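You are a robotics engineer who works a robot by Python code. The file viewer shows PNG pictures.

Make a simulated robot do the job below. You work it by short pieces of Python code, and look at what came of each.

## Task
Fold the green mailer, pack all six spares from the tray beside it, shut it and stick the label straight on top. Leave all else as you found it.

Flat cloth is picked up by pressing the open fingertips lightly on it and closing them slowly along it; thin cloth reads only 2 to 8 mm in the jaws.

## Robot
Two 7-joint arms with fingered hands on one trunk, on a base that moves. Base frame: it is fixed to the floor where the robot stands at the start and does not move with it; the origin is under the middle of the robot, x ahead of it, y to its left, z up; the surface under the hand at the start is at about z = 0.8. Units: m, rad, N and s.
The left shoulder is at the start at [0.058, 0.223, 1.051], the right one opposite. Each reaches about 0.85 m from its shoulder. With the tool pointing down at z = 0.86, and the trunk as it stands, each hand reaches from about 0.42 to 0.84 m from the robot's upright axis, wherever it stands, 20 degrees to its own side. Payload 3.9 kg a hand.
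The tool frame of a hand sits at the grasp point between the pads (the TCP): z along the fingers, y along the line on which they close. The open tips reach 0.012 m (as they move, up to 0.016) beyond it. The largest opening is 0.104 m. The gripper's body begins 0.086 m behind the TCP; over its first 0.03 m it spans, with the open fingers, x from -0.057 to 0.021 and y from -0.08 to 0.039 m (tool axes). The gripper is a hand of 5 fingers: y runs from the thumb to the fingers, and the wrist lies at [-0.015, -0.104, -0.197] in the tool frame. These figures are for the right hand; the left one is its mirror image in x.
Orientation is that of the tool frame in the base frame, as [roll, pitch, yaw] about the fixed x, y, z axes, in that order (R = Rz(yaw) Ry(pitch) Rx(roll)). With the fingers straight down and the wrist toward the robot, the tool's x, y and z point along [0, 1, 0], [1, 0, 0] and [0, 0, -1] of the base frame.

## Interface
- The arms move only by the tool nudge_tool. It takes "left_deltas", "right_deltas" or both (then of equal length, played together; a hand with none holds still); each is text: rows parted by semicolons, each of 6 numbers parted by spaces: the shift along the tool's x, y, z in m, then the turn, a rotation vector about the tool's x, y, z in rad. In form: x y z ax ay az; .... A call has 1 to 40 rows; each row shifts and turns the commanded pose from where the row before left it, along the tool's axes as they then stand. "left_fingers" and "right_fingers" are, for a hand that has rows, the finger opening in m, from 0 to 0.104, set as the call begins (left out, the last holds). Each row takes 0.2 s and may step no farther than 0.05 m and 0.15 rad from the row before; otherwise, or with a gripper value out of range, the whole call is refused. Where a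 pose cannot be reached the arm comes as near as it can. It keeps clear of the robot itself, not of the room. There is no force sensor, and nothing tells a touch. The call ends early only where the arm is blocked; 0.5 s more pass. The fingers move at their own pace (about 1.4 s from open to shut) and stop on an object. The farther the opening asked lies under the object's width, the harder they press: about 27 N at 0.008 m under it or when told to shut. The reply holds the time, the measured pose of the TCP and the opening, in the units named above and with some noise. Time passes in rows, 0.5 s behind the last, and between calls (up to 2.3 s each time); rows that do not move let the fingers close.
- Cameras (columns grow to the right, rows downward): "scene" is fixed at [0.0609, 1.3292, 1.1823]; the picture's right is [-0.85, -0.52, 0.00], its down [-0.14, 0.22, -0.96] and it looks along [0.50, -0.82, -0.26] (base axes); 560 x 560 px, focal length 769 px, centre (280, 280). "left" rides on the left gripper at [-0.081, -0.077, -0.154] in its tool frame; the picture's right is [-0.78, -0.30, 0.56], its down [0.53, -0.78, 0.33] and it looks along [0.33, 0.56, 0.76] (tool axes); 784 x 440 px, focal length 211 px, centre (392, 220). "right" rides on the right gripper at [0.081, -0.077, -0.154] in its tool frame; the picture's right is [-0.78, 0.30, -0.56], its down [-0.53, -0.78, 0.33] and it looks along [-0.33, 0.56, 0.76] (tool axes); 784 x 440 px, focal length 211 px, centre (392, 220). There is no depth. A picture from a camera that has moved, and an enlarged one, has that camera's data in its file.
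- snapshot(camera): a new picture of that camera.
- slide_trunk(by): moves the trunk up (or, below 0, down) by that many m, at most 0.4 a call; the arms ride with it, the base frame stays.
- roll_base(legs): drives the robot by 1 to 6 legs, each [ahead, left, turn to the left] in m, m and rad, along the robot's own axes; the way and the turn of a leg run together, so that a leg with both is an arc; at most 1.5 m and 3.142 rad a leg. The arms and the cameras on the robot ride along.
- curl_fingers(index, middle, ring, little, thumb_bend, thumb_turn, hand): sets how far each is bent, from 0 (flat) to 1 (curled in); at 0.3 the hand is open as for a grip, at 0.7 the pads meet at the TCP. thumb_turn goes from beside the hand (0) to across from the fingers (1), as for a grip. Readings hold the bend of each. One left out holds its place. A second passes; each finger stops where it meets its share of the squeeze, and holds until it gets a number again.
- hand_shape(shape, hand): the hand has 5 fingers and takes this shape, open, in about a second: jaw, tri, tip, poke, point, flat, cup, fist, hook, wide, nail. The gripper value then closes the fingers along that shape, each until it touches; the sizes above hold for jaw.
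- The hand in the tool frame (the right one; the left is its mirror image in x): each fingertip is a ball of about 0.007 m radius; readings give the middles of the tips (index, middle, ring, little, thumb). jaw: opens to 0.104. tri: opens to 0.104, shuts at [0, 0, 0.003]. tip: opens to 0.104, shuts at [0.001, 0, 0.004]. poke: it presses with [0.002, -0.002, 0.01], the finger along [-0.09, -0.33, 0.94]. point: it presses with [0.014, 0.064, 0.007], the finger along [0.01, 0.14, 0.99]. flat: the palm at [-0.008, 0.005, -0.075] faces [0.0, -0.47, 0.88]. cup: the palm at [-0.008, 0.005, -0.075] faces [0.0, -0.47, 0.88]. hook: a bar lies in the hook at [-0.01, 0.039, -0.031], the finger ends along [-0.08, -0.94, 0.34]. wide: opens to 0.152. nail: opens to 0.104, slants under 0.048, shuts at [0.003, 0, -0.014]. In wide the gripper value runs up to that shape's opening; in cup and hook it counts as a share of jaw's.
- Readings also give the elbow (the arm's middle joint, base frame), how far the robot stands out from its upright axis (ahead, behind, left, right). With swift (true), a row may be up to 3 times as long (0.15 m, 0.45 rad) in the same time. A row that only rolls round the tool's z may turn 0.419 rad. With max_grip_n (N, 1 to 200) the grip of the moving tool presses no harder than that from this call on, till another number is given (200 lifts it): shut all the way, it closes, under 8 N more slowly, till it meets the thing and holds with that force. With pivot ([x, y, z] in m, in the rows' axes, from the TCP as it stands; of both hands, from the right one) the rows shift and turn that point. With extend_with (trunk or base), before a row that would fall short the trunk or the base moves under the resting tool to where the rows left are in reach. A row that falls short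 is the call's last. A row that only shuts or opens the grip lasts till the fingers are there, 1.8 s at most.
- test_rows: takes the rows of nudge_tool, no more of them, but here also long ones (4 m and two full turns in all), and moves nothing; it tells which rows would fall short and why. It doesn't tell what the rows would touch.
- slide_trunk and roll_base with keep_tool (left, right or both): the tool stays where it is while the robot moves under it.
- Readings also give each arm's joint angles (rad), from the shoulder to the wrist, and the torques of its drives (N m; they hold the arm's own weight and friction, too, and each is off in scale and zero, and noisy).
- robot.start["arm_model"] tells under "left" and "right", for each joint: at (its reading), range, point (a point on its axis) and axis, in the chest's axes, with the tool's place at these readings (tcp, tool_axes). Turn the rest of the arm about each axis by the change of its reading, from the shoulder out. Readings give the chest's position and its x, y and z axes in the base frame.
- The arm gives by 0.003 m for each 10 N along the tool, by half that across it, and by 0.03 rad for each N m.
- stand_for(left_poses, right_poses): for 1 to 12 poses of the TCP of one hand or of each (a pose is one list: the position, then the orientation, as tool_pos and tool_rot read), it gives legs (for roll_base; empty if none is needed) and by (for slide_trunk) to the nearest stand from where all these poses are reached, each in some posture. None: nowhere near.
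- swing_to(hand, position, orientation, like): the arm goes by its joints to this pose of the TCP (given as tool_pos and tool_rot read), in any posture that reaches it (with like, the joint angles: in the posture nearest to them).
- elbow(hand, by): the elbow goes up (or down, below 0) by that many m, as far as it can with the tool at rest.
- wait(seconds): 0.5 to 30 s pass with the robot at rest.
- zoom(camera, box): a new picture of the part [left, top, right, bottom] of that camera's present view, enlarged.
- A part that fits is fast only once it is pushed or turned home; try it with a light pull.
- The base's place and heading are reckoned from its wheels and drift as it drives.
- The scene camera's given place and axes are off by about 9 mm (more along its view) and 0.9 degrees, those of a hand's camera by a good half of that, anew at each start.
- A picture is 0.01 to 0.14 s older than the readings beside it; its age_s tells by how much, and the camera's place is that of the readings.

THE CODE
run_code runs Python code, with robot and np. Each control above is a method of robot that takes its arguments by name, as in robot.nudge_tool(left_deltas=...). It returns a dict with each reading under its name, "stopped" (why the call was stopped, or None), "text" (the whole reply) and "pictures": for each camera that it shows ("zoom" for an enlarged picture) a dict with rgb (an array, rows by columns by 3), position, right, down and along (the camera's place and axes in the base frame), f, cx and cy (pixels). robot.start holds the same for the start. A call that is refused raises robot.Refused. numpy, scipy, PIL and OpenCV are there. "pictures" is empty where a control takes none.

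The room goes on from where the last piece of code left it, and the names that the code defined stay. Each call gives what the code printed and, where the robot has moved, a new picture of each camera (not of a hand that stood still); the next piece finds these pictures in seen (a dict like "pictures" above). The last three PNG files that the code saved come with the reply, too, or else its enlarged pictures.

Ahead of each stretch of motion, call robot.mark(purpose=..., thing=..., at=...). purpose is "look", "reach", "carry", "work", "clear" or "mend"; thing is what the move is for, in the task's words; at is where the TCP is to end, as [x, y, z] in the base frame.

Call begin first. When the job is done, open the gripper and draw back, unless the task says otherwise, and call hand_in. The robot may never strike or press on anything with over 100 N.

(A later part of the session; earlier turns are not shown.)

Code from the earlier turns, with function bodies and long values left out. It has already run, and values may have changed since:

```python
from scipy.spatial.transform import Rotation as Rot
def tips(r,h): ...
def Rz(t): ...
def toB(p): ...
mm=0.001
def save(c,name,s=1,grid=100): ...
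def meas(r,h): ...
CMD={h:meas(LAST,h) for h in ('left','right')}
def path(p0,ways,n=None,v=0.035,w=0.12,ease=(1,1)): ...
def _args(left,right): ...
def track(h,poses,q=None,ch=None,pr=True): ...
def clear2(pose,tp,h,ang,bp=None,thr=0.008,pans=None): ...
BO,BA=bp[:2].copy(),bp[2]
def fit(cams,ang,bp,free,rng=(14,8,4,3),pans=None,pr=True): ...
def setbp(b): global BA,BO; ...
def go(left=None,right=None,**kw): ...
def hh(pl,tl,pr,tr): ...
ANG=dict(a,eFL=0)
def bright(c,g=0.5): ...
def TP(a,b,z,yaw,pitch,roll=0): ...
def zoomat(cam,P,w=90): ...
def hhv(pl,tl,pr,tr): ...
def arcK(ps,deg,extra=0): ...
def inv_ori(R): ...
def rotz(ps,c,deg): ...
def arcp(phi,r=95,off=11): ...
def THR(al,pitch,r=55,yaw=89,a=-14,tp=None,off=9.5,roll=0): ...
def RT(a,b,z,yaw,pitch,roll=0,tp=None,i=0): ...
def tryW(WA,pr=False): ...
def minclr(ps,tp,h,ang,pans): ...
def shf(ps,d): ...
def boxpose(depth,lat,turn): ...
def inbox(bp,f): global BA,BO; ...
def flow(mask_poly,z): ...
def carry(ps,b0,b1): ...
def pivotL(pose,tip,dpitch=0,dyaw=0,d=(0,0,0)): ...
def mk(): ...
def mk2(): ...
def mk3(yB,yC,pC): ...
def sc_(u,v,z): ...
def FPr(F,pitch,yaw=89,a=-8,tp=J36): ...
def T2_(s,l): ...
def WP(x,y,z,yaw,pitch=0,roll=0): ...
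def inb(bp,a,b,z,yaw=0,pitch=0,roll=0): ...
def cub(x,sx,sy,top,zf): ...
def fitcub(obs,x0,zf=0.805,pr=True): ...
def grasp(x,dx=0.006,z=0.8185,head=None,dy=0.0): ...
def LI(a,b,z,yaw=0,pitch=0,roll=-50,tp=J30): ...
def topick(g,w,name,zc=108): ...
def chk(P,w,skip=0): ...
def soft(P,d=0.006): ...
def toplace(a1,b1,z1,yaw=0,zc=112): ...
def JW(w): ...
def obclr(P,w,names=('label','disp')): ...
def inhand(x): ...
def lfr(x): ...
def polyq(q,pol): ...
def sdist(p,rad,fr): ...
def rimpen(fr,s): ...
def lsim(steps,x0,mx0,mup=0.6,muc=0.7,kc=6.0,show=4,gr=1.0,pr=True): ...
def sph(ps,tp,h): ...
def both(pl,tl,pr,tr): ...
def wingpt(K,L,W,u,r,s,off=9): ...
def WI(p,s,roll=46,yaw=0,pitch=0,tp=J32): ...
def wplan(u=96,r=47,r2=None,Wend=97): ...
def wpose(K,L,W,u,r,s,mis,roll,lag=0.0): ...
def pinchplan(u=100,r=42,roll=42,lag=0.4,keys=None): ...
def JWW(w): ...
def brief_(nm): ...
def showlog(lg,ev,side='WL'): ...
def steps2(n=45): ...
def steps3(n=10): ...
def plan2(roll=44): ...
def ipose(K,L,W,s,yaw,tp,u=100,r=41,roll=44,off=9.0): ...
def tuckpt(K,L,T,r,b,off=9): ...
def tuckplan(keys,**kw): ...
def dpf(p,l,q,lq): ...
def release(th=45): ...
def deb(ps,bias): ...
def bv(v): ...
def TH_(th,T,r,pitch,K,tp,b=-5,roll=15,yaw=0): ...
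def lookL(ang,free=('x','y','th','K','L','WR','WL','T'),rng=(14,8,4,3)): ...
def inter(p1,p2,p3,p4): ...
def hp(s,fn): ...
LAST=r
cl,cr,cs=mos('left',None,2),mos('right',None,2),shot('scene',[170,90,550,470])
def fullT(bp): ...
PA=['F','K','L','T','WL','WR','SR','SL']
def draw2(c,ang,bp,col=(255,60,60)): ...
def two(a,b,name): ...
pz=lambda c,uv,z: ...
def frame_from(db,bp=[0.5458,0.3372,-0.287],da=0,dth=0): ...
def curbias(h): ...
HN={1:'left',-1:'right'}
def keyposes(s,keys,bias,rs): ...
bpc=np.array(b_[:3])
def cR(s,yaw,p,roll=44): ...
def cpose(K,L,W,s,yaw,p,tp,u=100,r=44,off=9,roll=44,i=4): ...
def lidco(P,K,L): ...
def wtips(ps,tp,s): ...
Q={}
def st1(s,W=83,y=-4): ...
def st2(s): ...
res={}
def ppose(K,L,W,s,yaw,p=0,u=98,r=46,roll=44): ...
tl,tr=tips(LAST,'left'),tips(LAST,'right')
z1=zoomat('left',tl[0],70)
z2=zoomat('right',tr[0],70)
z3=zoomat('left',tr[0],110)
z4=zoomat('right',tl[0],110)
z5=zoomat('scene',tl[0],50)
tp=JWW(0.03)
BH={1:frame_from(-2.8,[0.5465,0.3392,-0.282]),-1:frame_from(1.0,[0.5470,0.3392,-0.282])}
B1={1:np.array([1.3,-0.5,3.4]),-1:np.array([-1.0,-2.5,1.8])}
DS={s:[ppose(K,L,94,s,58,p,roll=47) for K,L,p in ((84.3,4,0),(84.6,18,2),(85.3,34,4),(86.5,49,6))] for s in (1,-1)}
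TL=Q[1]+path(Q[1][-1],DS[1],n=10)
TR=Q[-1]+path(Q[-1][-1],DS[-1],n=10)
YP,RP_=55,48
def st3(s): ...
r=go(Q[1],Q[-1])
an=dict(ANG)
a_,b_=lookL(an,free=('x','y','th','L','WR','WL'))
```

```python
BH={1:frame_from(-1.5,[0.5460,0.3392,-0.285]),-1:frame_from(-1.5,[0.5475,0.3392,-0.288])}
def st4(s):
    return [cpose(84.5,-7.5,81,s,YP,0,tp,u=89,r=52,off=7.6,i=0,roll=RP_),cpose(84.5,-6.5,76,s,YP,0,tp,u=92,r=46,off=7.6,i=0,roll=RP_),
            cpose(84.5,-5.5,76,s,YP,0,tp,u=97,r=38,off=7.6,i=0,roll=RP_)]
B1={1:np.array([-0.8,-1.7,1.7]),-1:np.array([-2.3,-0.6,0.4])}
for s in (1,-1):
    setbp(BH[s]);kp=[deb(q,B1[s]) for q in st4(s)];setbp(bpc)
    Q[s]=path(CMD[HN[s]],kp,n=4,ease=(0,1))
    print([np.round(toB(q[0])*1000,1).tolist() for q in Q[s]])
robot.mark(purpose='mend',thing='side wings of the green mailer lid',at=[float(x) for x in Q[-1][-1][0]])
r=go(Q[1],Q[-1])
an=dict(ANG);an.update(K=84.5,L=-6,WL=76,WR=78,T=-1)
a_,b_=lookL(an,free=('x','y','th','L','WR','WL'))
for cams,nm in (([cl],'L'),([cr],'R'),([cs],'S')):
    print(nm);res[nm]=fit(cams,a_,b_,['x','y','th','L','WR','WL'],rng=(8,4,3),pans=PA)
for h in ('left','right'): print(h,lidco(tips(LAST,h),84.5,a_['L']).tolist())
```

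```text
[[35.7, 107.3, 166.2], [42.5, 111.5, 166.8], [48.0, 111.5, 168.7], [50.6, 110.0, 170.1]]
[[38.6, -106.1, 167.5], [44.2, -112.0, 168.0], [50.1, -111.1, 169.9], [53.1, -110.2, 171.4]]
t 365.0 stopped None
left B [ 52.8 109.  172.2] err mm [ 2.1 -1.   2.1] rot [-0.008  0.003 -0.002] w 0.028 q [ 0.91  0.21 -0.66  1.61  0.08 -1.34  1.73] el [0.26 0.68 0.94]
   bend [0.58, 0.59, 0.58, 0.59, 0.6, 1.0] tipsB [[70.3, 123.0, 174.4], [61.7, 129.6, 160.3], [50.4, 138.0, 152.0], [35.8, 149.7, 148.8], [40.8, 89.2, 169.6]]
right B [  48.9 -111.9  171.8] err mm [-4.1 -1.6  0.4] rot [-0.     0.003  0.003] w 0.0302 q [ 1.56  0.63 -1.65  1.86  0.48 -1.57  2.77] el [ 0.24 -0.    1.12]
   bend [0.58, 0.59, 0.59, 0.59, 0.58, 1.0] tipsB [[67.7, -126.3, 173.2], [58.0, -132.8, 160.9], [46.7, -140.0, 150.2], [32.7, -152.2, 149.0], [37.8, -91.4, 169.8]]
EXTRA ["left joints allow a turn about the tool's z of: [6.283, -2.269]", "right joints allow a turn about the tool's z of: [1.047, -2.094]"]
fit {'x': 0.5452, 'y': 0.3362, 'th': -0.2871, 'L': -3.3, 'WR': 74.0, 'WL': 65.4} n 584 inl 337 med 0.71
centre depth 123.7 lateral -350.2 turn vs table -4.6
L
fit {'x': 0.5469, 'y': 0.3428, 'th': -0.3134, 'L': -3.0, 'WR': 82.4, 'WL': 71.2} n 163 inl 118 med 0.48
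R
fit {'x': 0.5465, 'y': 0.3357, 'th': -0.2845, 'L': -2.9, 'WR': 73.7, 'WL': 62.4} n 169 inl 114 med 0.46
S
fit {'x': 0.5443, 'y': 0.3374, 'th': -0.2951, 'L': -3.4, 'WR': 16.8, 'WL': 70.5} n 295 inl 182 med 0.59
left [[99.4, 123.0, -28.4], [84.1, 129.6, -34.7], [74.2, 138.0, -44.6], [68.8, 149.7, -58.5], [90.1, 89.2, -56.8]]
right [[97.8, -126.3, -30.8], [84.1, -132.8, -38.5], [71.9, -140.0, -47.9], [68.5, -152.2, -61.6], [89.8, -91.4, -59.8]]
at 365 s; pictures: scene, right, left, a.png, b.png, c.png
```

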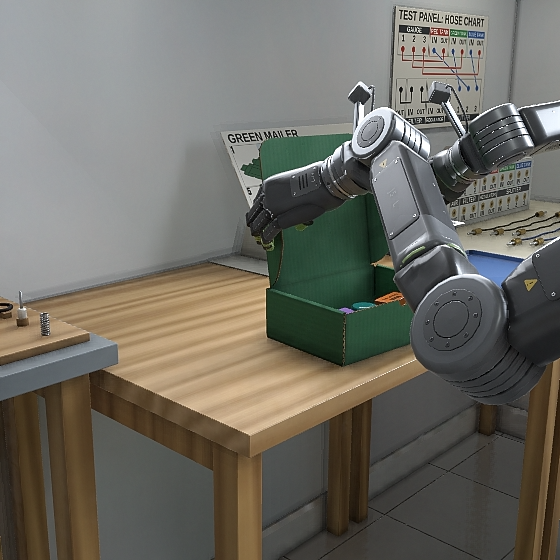

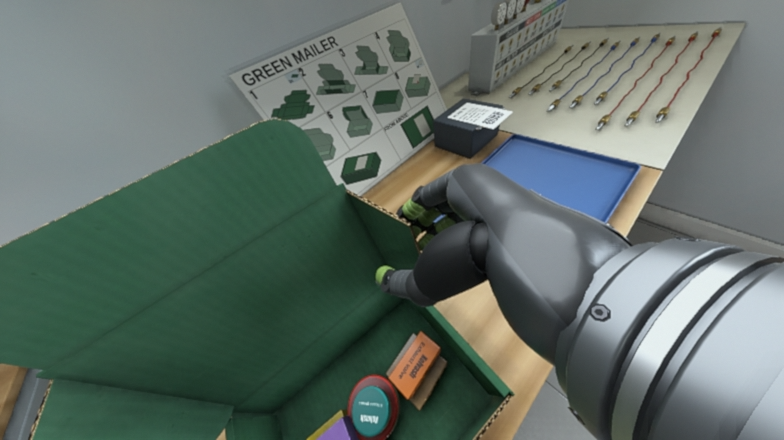

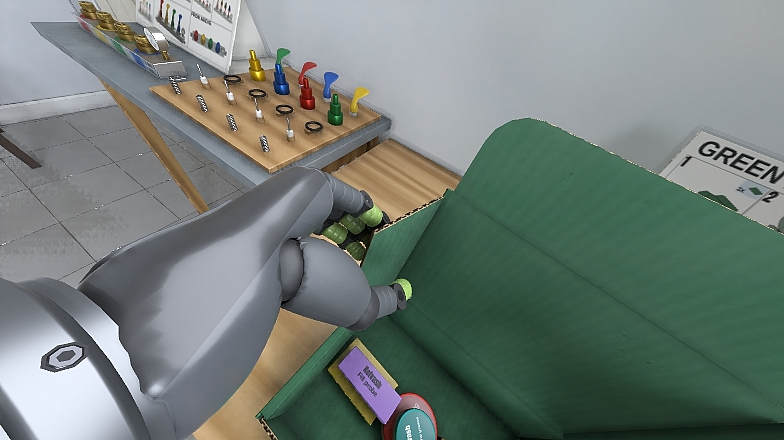

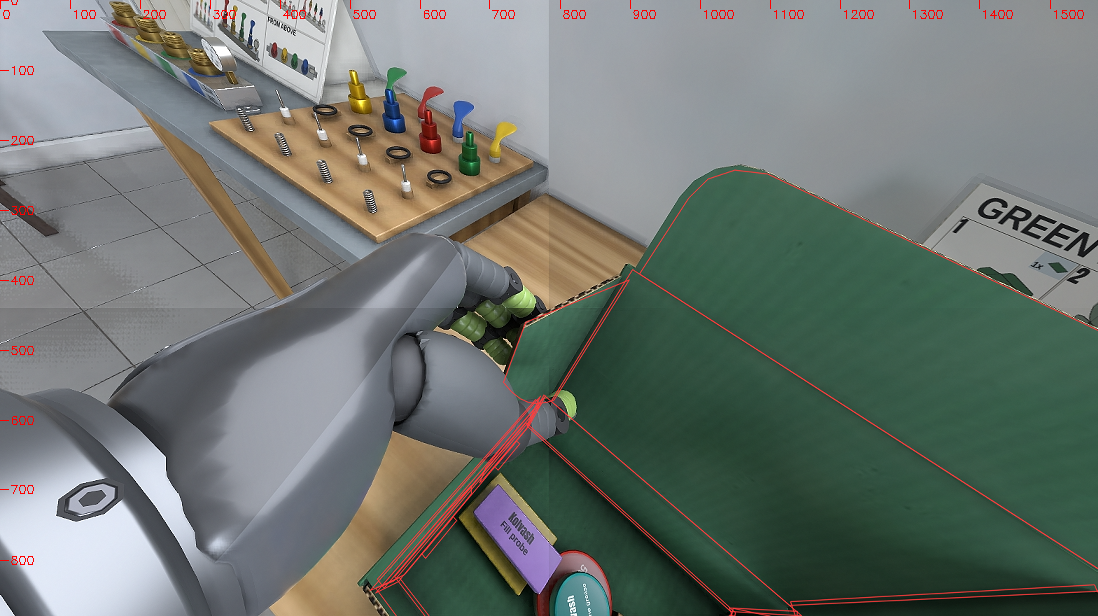

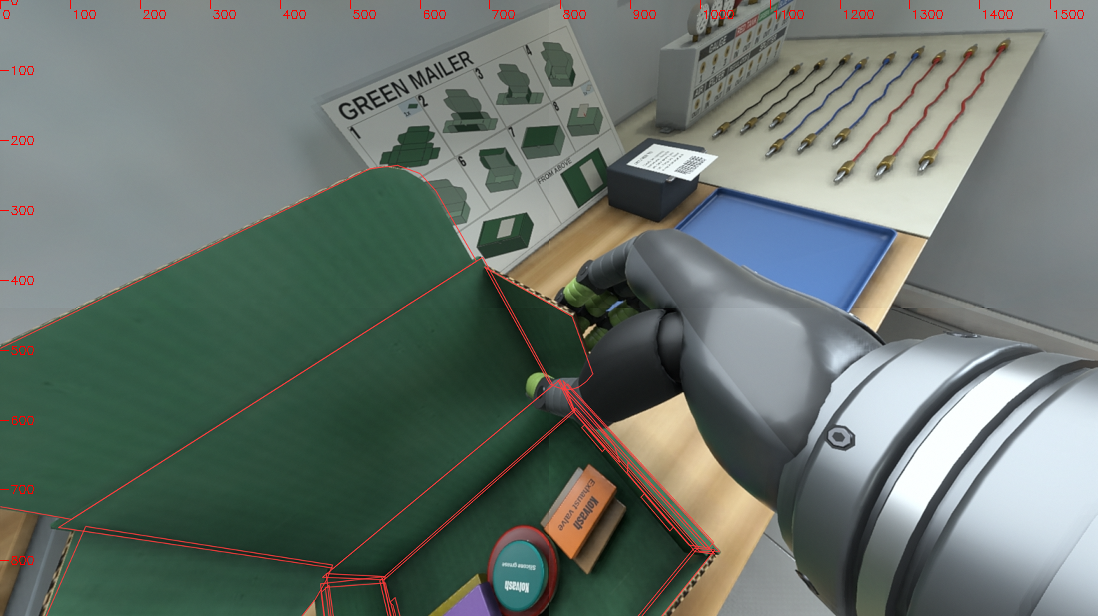

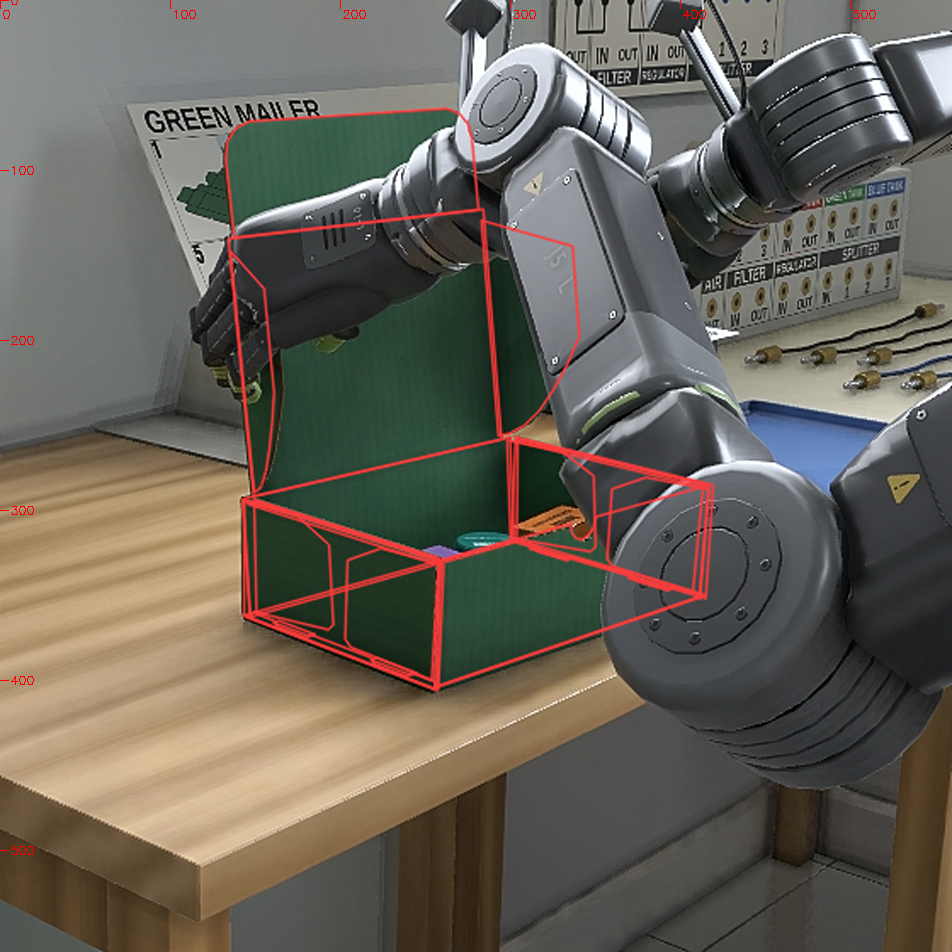

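```python
robot.mark(purpose='mend',thing='side wings of the green mailer lid',at=[float(x) for x in CMD['right'][0]])
r=go([CMD['left']],[CMD['right']],left_fingers=0.0,right_fingers=0.0,max_grip_n=15)
an=dict(ANG);an.update(K=84.5,L=-1,WL=89,WR=89,T=-1)
a_,b_=lookL(an,free=('x','y','th','L','WR','WL'))
for cams,nm in (([cl],'L'),([cr],'R'),([cs],'S')):
    print(nm);res[nm]=fit(cams,a_,b_,['x','y','th','L','WR','WL'],rng=(8,4,3),pans=PA)
for h in ('left','right'): print(h,lidco(np.vstack([tips(LAST,h),meas(LAST,h)[0]]),84.5,a_['L']).tolist(),LAST[h+'_fingertips'])
```

```text
t 367.4 stopped None
left B [ 53.1 106.5 170.7] err mm [ 2.4 -3.4  0.6] rot [-0.003  0.007  0.001] w 0.0093 q [ 0.91  0.21 -0.66  1.61  0.09 -1.34  1.72] el [0.27 0.68 0.95]
   bend [0.63, 0.66, 0.69, 0.67, 0.72, 1.0] tipsB [[67.1, 118.5, 172.2], [56.2, 120.1, 161.1], [44.3, 125.7, 150.6], [30.0, 139.7, 148.1], [54.4, 107.3, 171.4]]
right B [  49.9 -112.9  171.4] err mm [-3.2 -2.7 -0. ] rot [-0.002  0.     0.004] w 0.0091 q [ 1.56  0.64 -1.65  1.86  0.48 -1.58  2.77] el [ 0.24 -0.    1.12]
   bend [0.62, 0.65, 0.68, 0.66, 0.73, 1.0] tipsB [[65.4, -123.4, 173.9], [53.4, -127.5, 161.6], [39.5, -132.2, 150.5], [27.5, -144.9, 148.3], [51.3, -113.1, 171.9]]
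EXTRA ["left joints allow a turn about the tool's z of: [6.283, -2.269]", "right joints allow a turn about the tool's z of: [1.047, -2.094]"]
fit {'x': 0.5443, 'y': 0.3345, 'th': -0.3003, 'L': -1.4, 'WR': 90.5, 'WL': 85.3} n 503 inl 256 med 0.98
centre depth 123.2 lateral -352.1 turn vs table -5.3
L
fit {'x': 0.547, 'y': 0.3402, 'th': -0.3237, 'L': 0.2, 'WR': 90.5, 'WL': 90.3} n 128 inl 93 med 0.55
R
fit {'x': 0.5454, 'y': 0.3344, 'th': -0.2969, 'L': -2.4, 'WR': 88.8, 'WL': 85.3} n 140 inl 100 med 0.38
S
fit {'x': 0.5436, 'y': 0.3361, 'th': -0.3008, 'L': -0.2, 'WR': 16.2, 'WL': 72.8} n 298 inl 176 med 0.65
left [[97.6, 118.5, -27.9], [85.3, 120.1, -37.4], [73.5, 125.7, -47.9], [69.3, 139.7, -61.8], [95.3, 107.3, -40.5], [94.5, 106.5, -41.7]] [[-0.0042, 0.0178, 0.0025], [0.0106, 0.0129, 0.0027], [0.0271, 0.0106, 0.0002], [0.0423, 0.0139, -0.0127], [-0.0009, 0.0014, 0.0]]
right [[99.2, -123.4, -29.8], [85.5, -127.5, -40.2], [72.9, -132.2, -52.7], [69.2, -144.9, -64.3], [95.5, -113.1, -43.6], [94.8, -112.9, -44.9]] [[0.0065, 0.0174, 0.0034], [-0.0108, 0.014, 0.0026], [-0.0285, 0.01, -0.0005], [-0.0416, 0.0137, -0.0117], [0.0011, 0.0009, 0.0005]]
at 367 s; pictures: scene, right, left, a.png, b.png, c.png
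```

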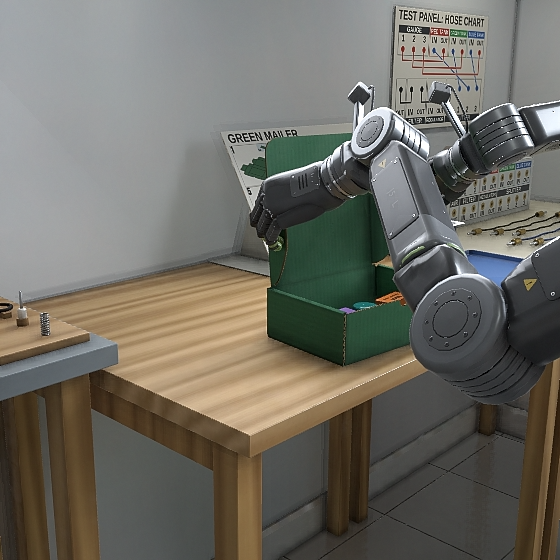

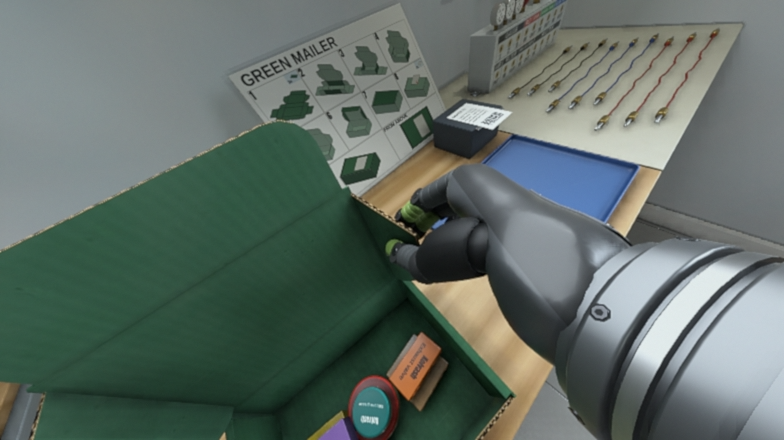

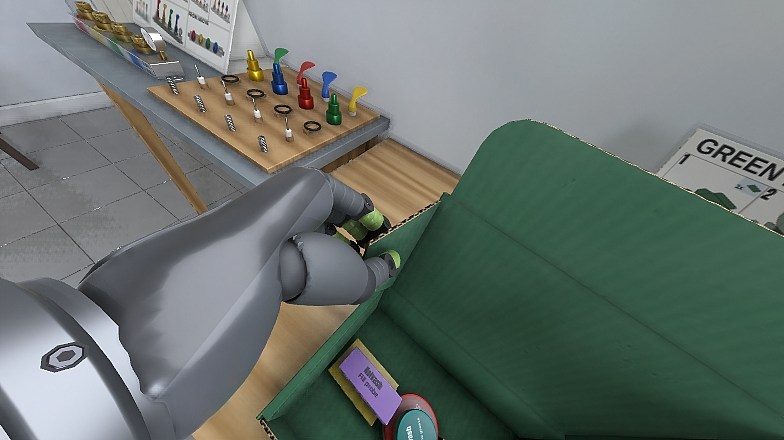

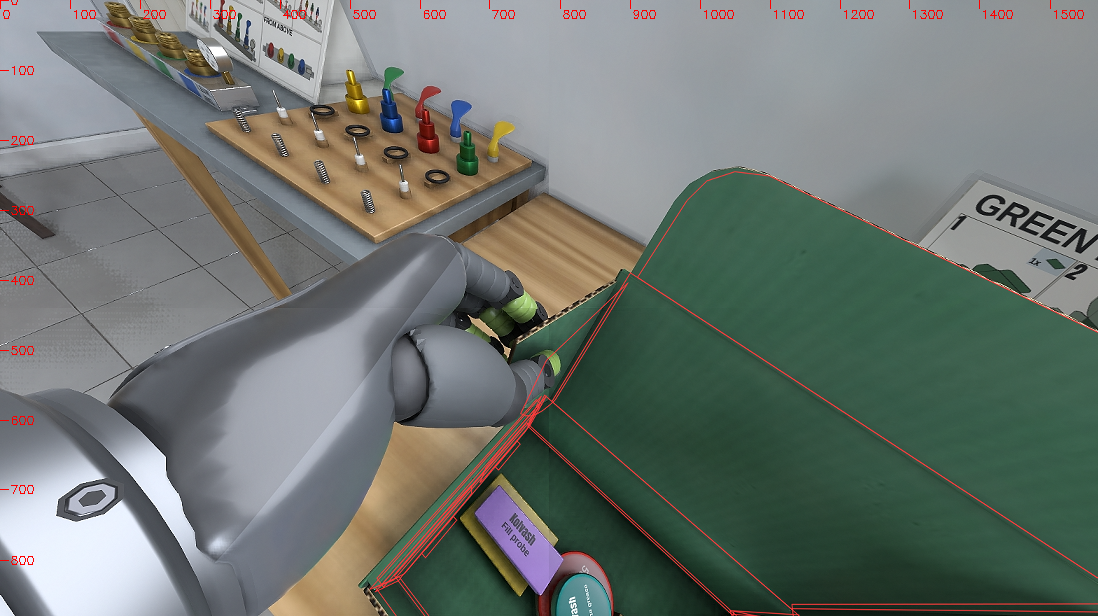

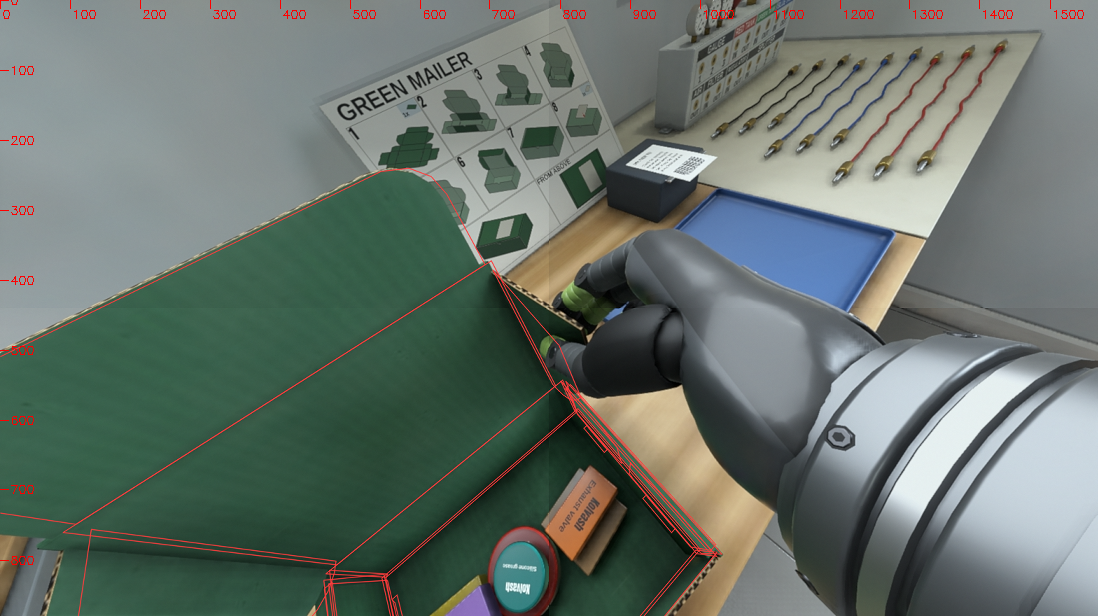

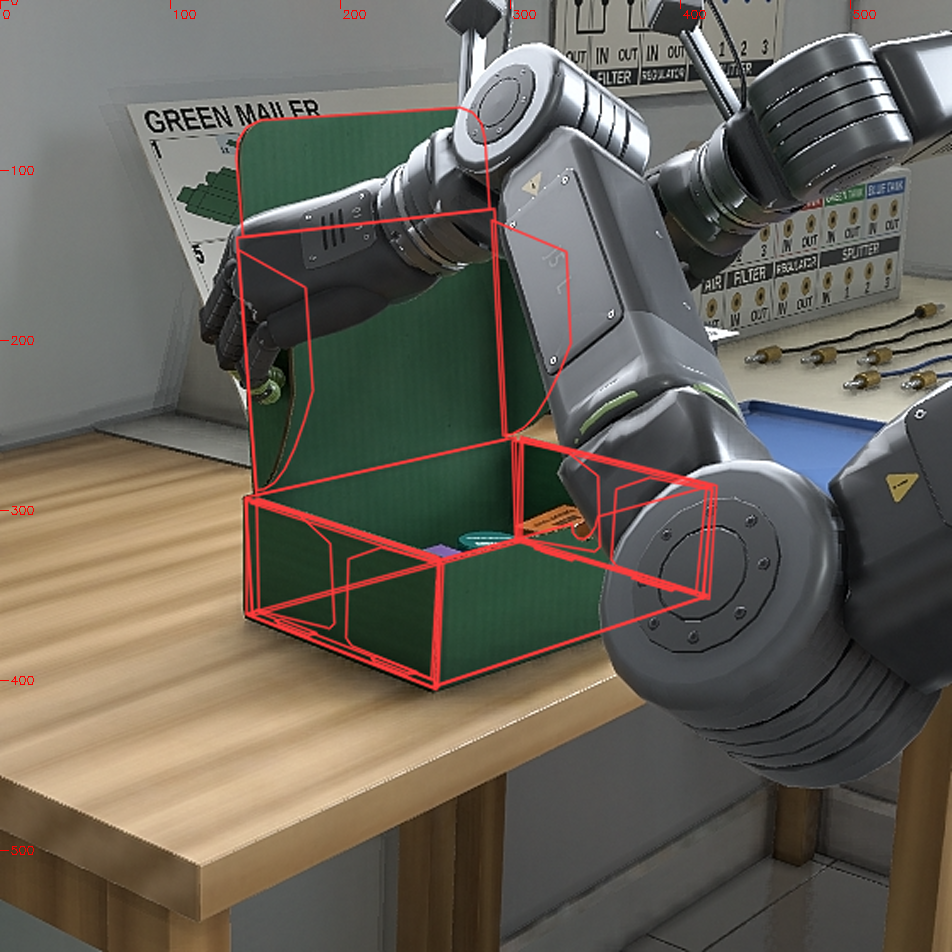

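```python
an=dict(ANG);an.update(K=84.5,L=-1.5,WL=76,WR=76,T=-1)
for cams,nm in (([cl],'L'),([cr],'R'),([cs],'S'),([cl,cr,cs],'all')):
    print(nm);res[nm]=fit(cams,an,np.array([0.5455,0.3365,-0.29]),['x','y','th','L','WR','WL'],rng=(10,6,4,3),pans=PA)
    res[nm+'l']=fit(cams,an,np.array([0.5455,0.3365,-0.29]),['y','L','WR','WL'],rng=(12,8,4,3),pans=['L','T','WL','WR'])
save(draw2(bright(cl),*res['Ll']),'a.png',0.8);save(draw2(bright(cr),*res['Rl']),'b.png',0.8);save(draw2(cs,*res['S']),'c.png',1.7)
```

```text
L
fit {'x': 0.547, 'y': 0.3402, 'th': -0.3235, 'L': 0.2, 'WR': 76.0, 'WL': 75.7} n 138 inl 102 med 0.46
fit {'y': 0.3375, 'L': -1.2, 'WR': 76.0, 'WL': 74.3} n 57 inl 49 med 0.13
R
fit {'x': 0.5453, 'y': 0.3345, 'th': -0.2956, 'L': -2.4, 'WR': 79.4, 'WL': 50.2} n 147 inl 101 med 0.43
fit {'y': 0.3354, 'L': -2.1, 'WR': 77.7, 'WL': 54.4} n 71 inl 56 med 0.28
S
fit {'x': 0.5436, 'y': 0.3361, 'th': -0.3008, 'L': -0.2, 'WR': 15.6, 'WL': 72.8} n 297 inl 175 med 0.66
fit {'y': 0.3324, 'L': -0.3, 'WR': -4.5, 'WL': 71.9} n 126 inl 94 med 0.37
all
fit {'x': 0.5441, 'y': 0.3353, 'th': -0.2949, 'L': -0.5, 'WR': 77.1, 'WL': 71.3} n 552 inl 292 med 0.94
fit {'y': 0.3356, 'L': 0.4, 'WR': 75.4, 'WL': 71.7} n 244 inl 121 med 1.02
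at 367 s; pictures: a.png, b.png, c.png
```

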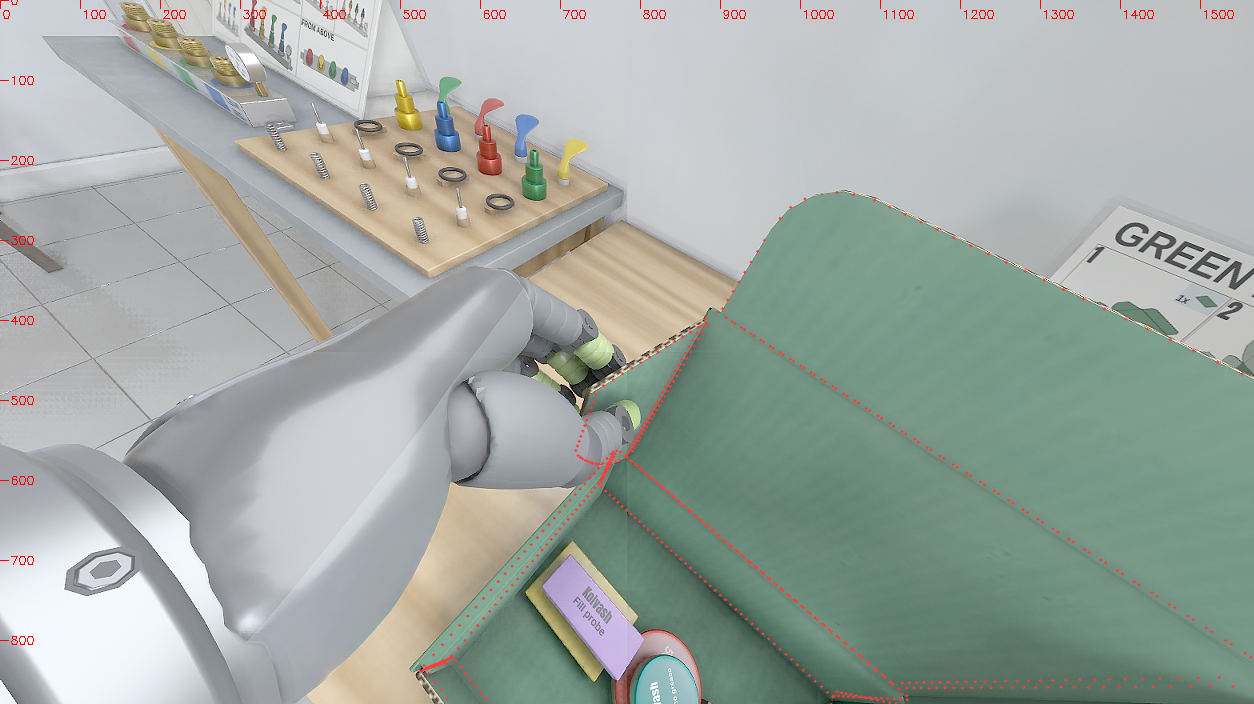

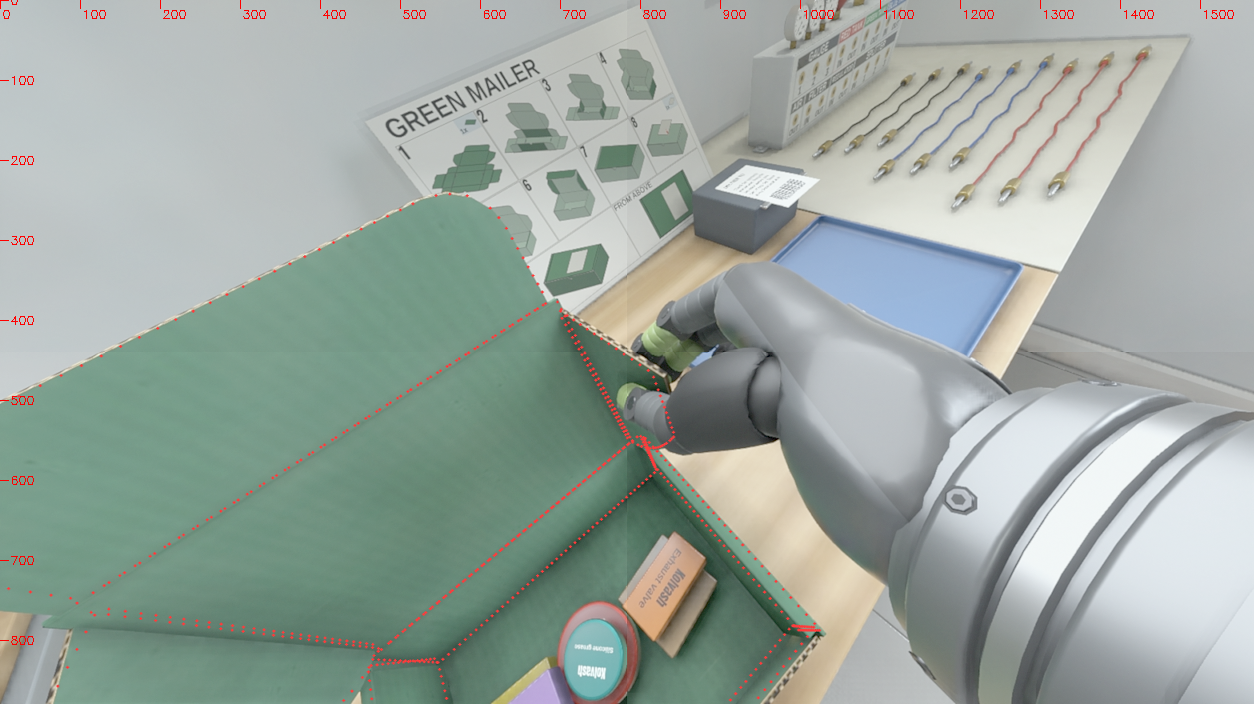

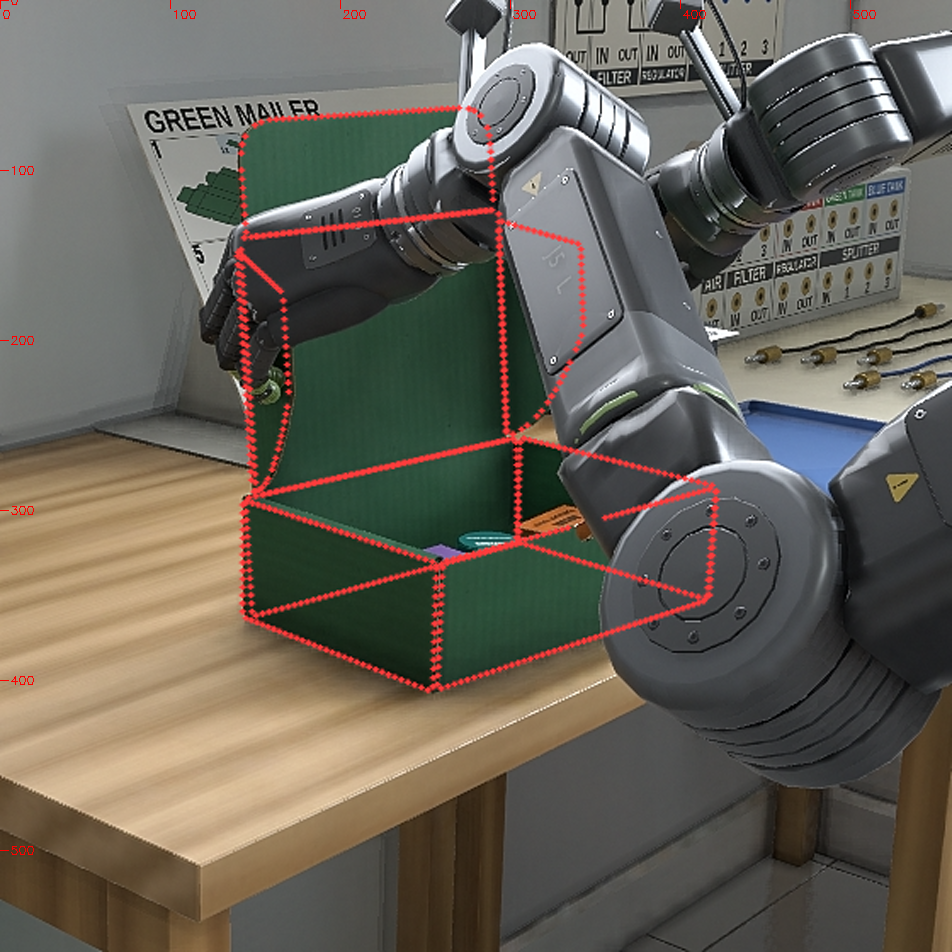

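```python
bpc=np.array([0.5455,0.336,-0.298]);setbp(bpc)
ANG.update(K=84.5,L=-1.2,WL=73.5,WR=77.5)
PP_={};UR={}
for s in (1,-1):
    t=tips(LAST,HN[s]);PP_[s]=(t[4]*0.5+t[1]*0.3+t[0]*0.2);c=lidco(PP_[s][None],84.5,-1.2)[0]
    W=ANG['WL' if s>0 else 'WR'];UR[s]=(c[0],-c[2]/np.sin(np.radians(W)));print(s,c,UR[s],'hinge b',abs(c[1])-UR[s][1]*np.cos(np.radians(W)))
ST={s:(CMD[HN[s]],PP_[s].copy(),(84.5,-1.2,ANG['WL' if s>0 else 'WR'])) for s in (1,-1)}
def pmove(s,K,L,W,p,dz=0,db=0,da=0):
    (P0,R0),pp,(K0,L0,W0)=ST[s];u,r=UR[s]
    d=Rz(BA)@((wingpt(K,L,W,u,r,s,0)-wingpt(K0,L0,W0,u,r,s,0)+[da,s*db,dz])*mm)
    Qr=Rz(BA)@Rot.from_euler('y',-p,degrees=True).as_matrix()@Rz(BA).T
    return (pp+d+Qr@(P0-pp),Qr@R0)
KD=[(84.5,2,86,1,-0.5),(84.5,8,94,3,-1.5),(84.5,12,95,4,-2),(85,30,95,9,-2),(86,48,95,14,-1)]
DS={s:[pmove(s,*k) for k in KD] for s in (1,-1)}
tpn={s:np.array(LAST[HN[s]+'_fingertips'])*[-s,1,1] for s in (1,-1)}
for i,k in enumerate(KD):
    an.update(K=k[0],L=k[1],WL=k[2],WR=k[2])
    print(k,[np.round(toB(DS[s][i][0])*1000,1).tolist() for s in (1,-1)],[clear2(DS[s][i],tpn[s],HN[s],an,bp=bpc,thr=0.012) for s in (1,-1)],hh(DS[1][i],tpn[1],DS[-1][i],tpn[-1]))
TL=path(CMD['left'],DS[1],n=14);TR=path(CMD['right'],DS[-1],n=14)
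r=robot.test_rows(**_args(TL,TR));print(r['text'][:40]);track('left',TL);track('right',TR)
```

```text
1 [ 92.6 117.2 -39.2] (np.float64(92.6), np.float64(40.88359737963544)) hinge b 105.58843099748645
-1 [  93.4 -115.6  -38.8] (np.float64(93.4), np.float64(39.742045155402955)) hinge b 106.99824708945393
(84.5, 2, 86, 1, -0.5) [[41.2, 105.0, 167.9], [47.4, -100.6, 169.2]] [['WL:thumb3+ -5.1'], ['WR:index3- -7.4']] camera-camera 86
(84.5, 8, 94, 3, -1.5) [[31.4, 99.3, 162.4], [37.5, -95.0, 164.1]] [['WL:thumb3+ -6.2'], ['WR:index3- -7.8']] camera-camera 75
(84.5, 12, 95, 4, -2) [[25.2, 98.6, 158.5], [31.2, -94.4, 160.3]] [['WL:thumb3+ -6.5'], ['WR:index3+ -7.8']] camera-camera 73
(85, 30, 95, 9, -2) [[-0.5, 98.6, 137.2], [5.0, -94.4, 139.8]] [['WL:thumb2+ -7.4'], ['WR:index3+ -7.8']] camera-camera 73
(86, 48, 95, 14, -1) [[-19.4, 98.6, 109.3], [-14.4, -94.4, 112.4]] [['eFL:little3- 11.6', 'WL:thumb2+ -7.3', 'SL:little3- 6.7', 'RL:ring3- 5.7', 'IL:ring3+ 7.3'], ['eFR:little3- 11.6', 'WR:index3+ -7.8', 'SR:little3- 6.3', 'RR:little3- 5.8', 'IR:ring3+ 9.4']] camera-camera 73
every row is in reach
left fingertips at
left ik err 0.0000 margin 0.61 q [ 0.45  0.21 -0.58  1.87 -0.3  -1.02  1.79] elbow [0.15 0.68 0.86] wrist [0.35 0.5  0.98]
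right ik err 0.0000 margin 0.27 q [ 0.35  0.14 -0.59  1.99 -0.72 -1.39  2.  ] elbow [0.09 0.15 0.84] wrist [0.3  0.31 0.98]
at 367 s; pictures: scene
```

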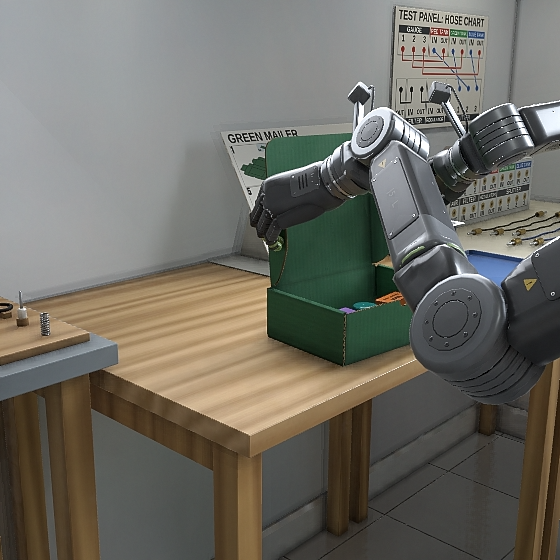

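```python
Q={s:path(CMD[HN[s]],DS[s][:3],n=6) for s in (1,-1)}
robot.mark(purpose='work',thing='lid and side wings of the green mailer',at=[float(x) for x in Q[-1][-1][0]])
r=go(Q[1],Q[-1])
an=dict(ANG);an.update(K=84.5,L=9,WL=90,WR=90,T=-1)
a_,b_=lookL(an,free=('x','y','th','L','WR','WL'))
for cams,nm in (([cl],'L'),([cr],'R'),([cs],'S')):
    print(nm);res[nm]=fit(cams,a_,b_,['x','y','th','L','WR','WL'],rng=(8,4,3),pans=PA)
for h in ('left','right'): print(h,lidco(np.vstack([tips(LAST,h),meas(LAST,h)[0]]),84.5,a_['L']).tolist(),LAST[h+'_fingertips'])
```

```text
t 369.1 stopped None
left B [ 27.  102.9 164. ] err mm [1.7 4.3 5.5] rot [-0.025  0.001 -0.003] w 0.0088 q [ 0.81  0.23 -0.69  1.73 -0.03 -1.32  1.79] el [0.24 0.68 0.92]
   bend [0.61, 0.64, 0.69, 0.67, 0.72, 1.0] tipsB [[43.2, 115.9, 167.0], [32.3, 118.0, 153.7], [19.3, 121.8, 143.3], [4.8, 135.4, 139.7], [28.9, 102.7, 165.0]]
right B [  30.5 -100.   164.8] err mm [-0.7 -5.6  4.5] rot [-0.021  0.005  0.005] w 0.0083 q [ 1.41  0.6  -1.56  1.92  0.29 -1.7   2.77] el [0.24 0.01 1.09]
   bend [0.61, 0.64, 0.7, 0.67, 0.72, 1.0] tipsB [[48.1, -111.7, 167.9], [36.9, -114.8, 154.9], [21.5, -118.2, 145.0], [9.0, -132.5, 139.8], [32.6, -99.7, 165.3]]
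EXTRA ["left joints allow a turn about the tool's z of: [6.283, -1.92]", "right joints allow a turn about the tool's z of: [0.873, -2.269]"]
fit {'x': 0.542, 'y': 0.3381, 'th': -0.2734, 'L': 9.4, 'WR': 89.6, 'WL': 86.4} n 640 inl 342 med 0.92
centre depth 120.2 lateral -349.1 turn vs table -3.8
L
fit {'x': 0.542, 'y': 0.3387, 'th': -0.2749, 'L': 9.4, 'WR': 93.8, 'WL': 87.0} n 160 inl 115 med 0.37
R
fit {'x': 0.5448, 'y': 0.3367, 'th': -0.2711, 'L': 9.1, 'WR': 89.9, 'WL': 76.4} n 193 inl 121 med 0.57
S
fit {'x': 0.5421, 'y': 0.3382, 'th': -0.2762, 'L': 9.4, 'WR': 85.2, 'WL': 87.0} n 316 inl 184 med 0.81
left [[97.6, 115.9, -33.4], [85.1, 118.0, -45.1], [75.6, 121.8, -58.8], [72.9, 135.4, -73.6], [96.6, 102.7, -47.8], [95.7, 102.9, -49.8]] [[-0.0056, 0.0199, 0.0038], [0.011, 0.015, 0.004], [0.0271, 0.0106, 0.0002], [0.0423, 0.0139, -0.0127], [-0.0018, 0.001, 0.0007]]
right [[98.2, -111.7, -28.4], [85.9, -114.8, -40.5], [77.1, -118.2, -56.5], [72.7, -132.5, -69.3], [96.6, -99.7, -44.1], [96.3, -100.0, -46.2]] [[0.0066, 0.0198, 0.0049], [-0.0103, 0.0153, 0.0042], [-0.0269, 0.009, -0.0013], [-0.0426, 0.0135, -0.0123], [0.0015, 0.001, 0.0012]]
at 369 s; pictures: scene, right, left, a.png, b.png, c.png
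```

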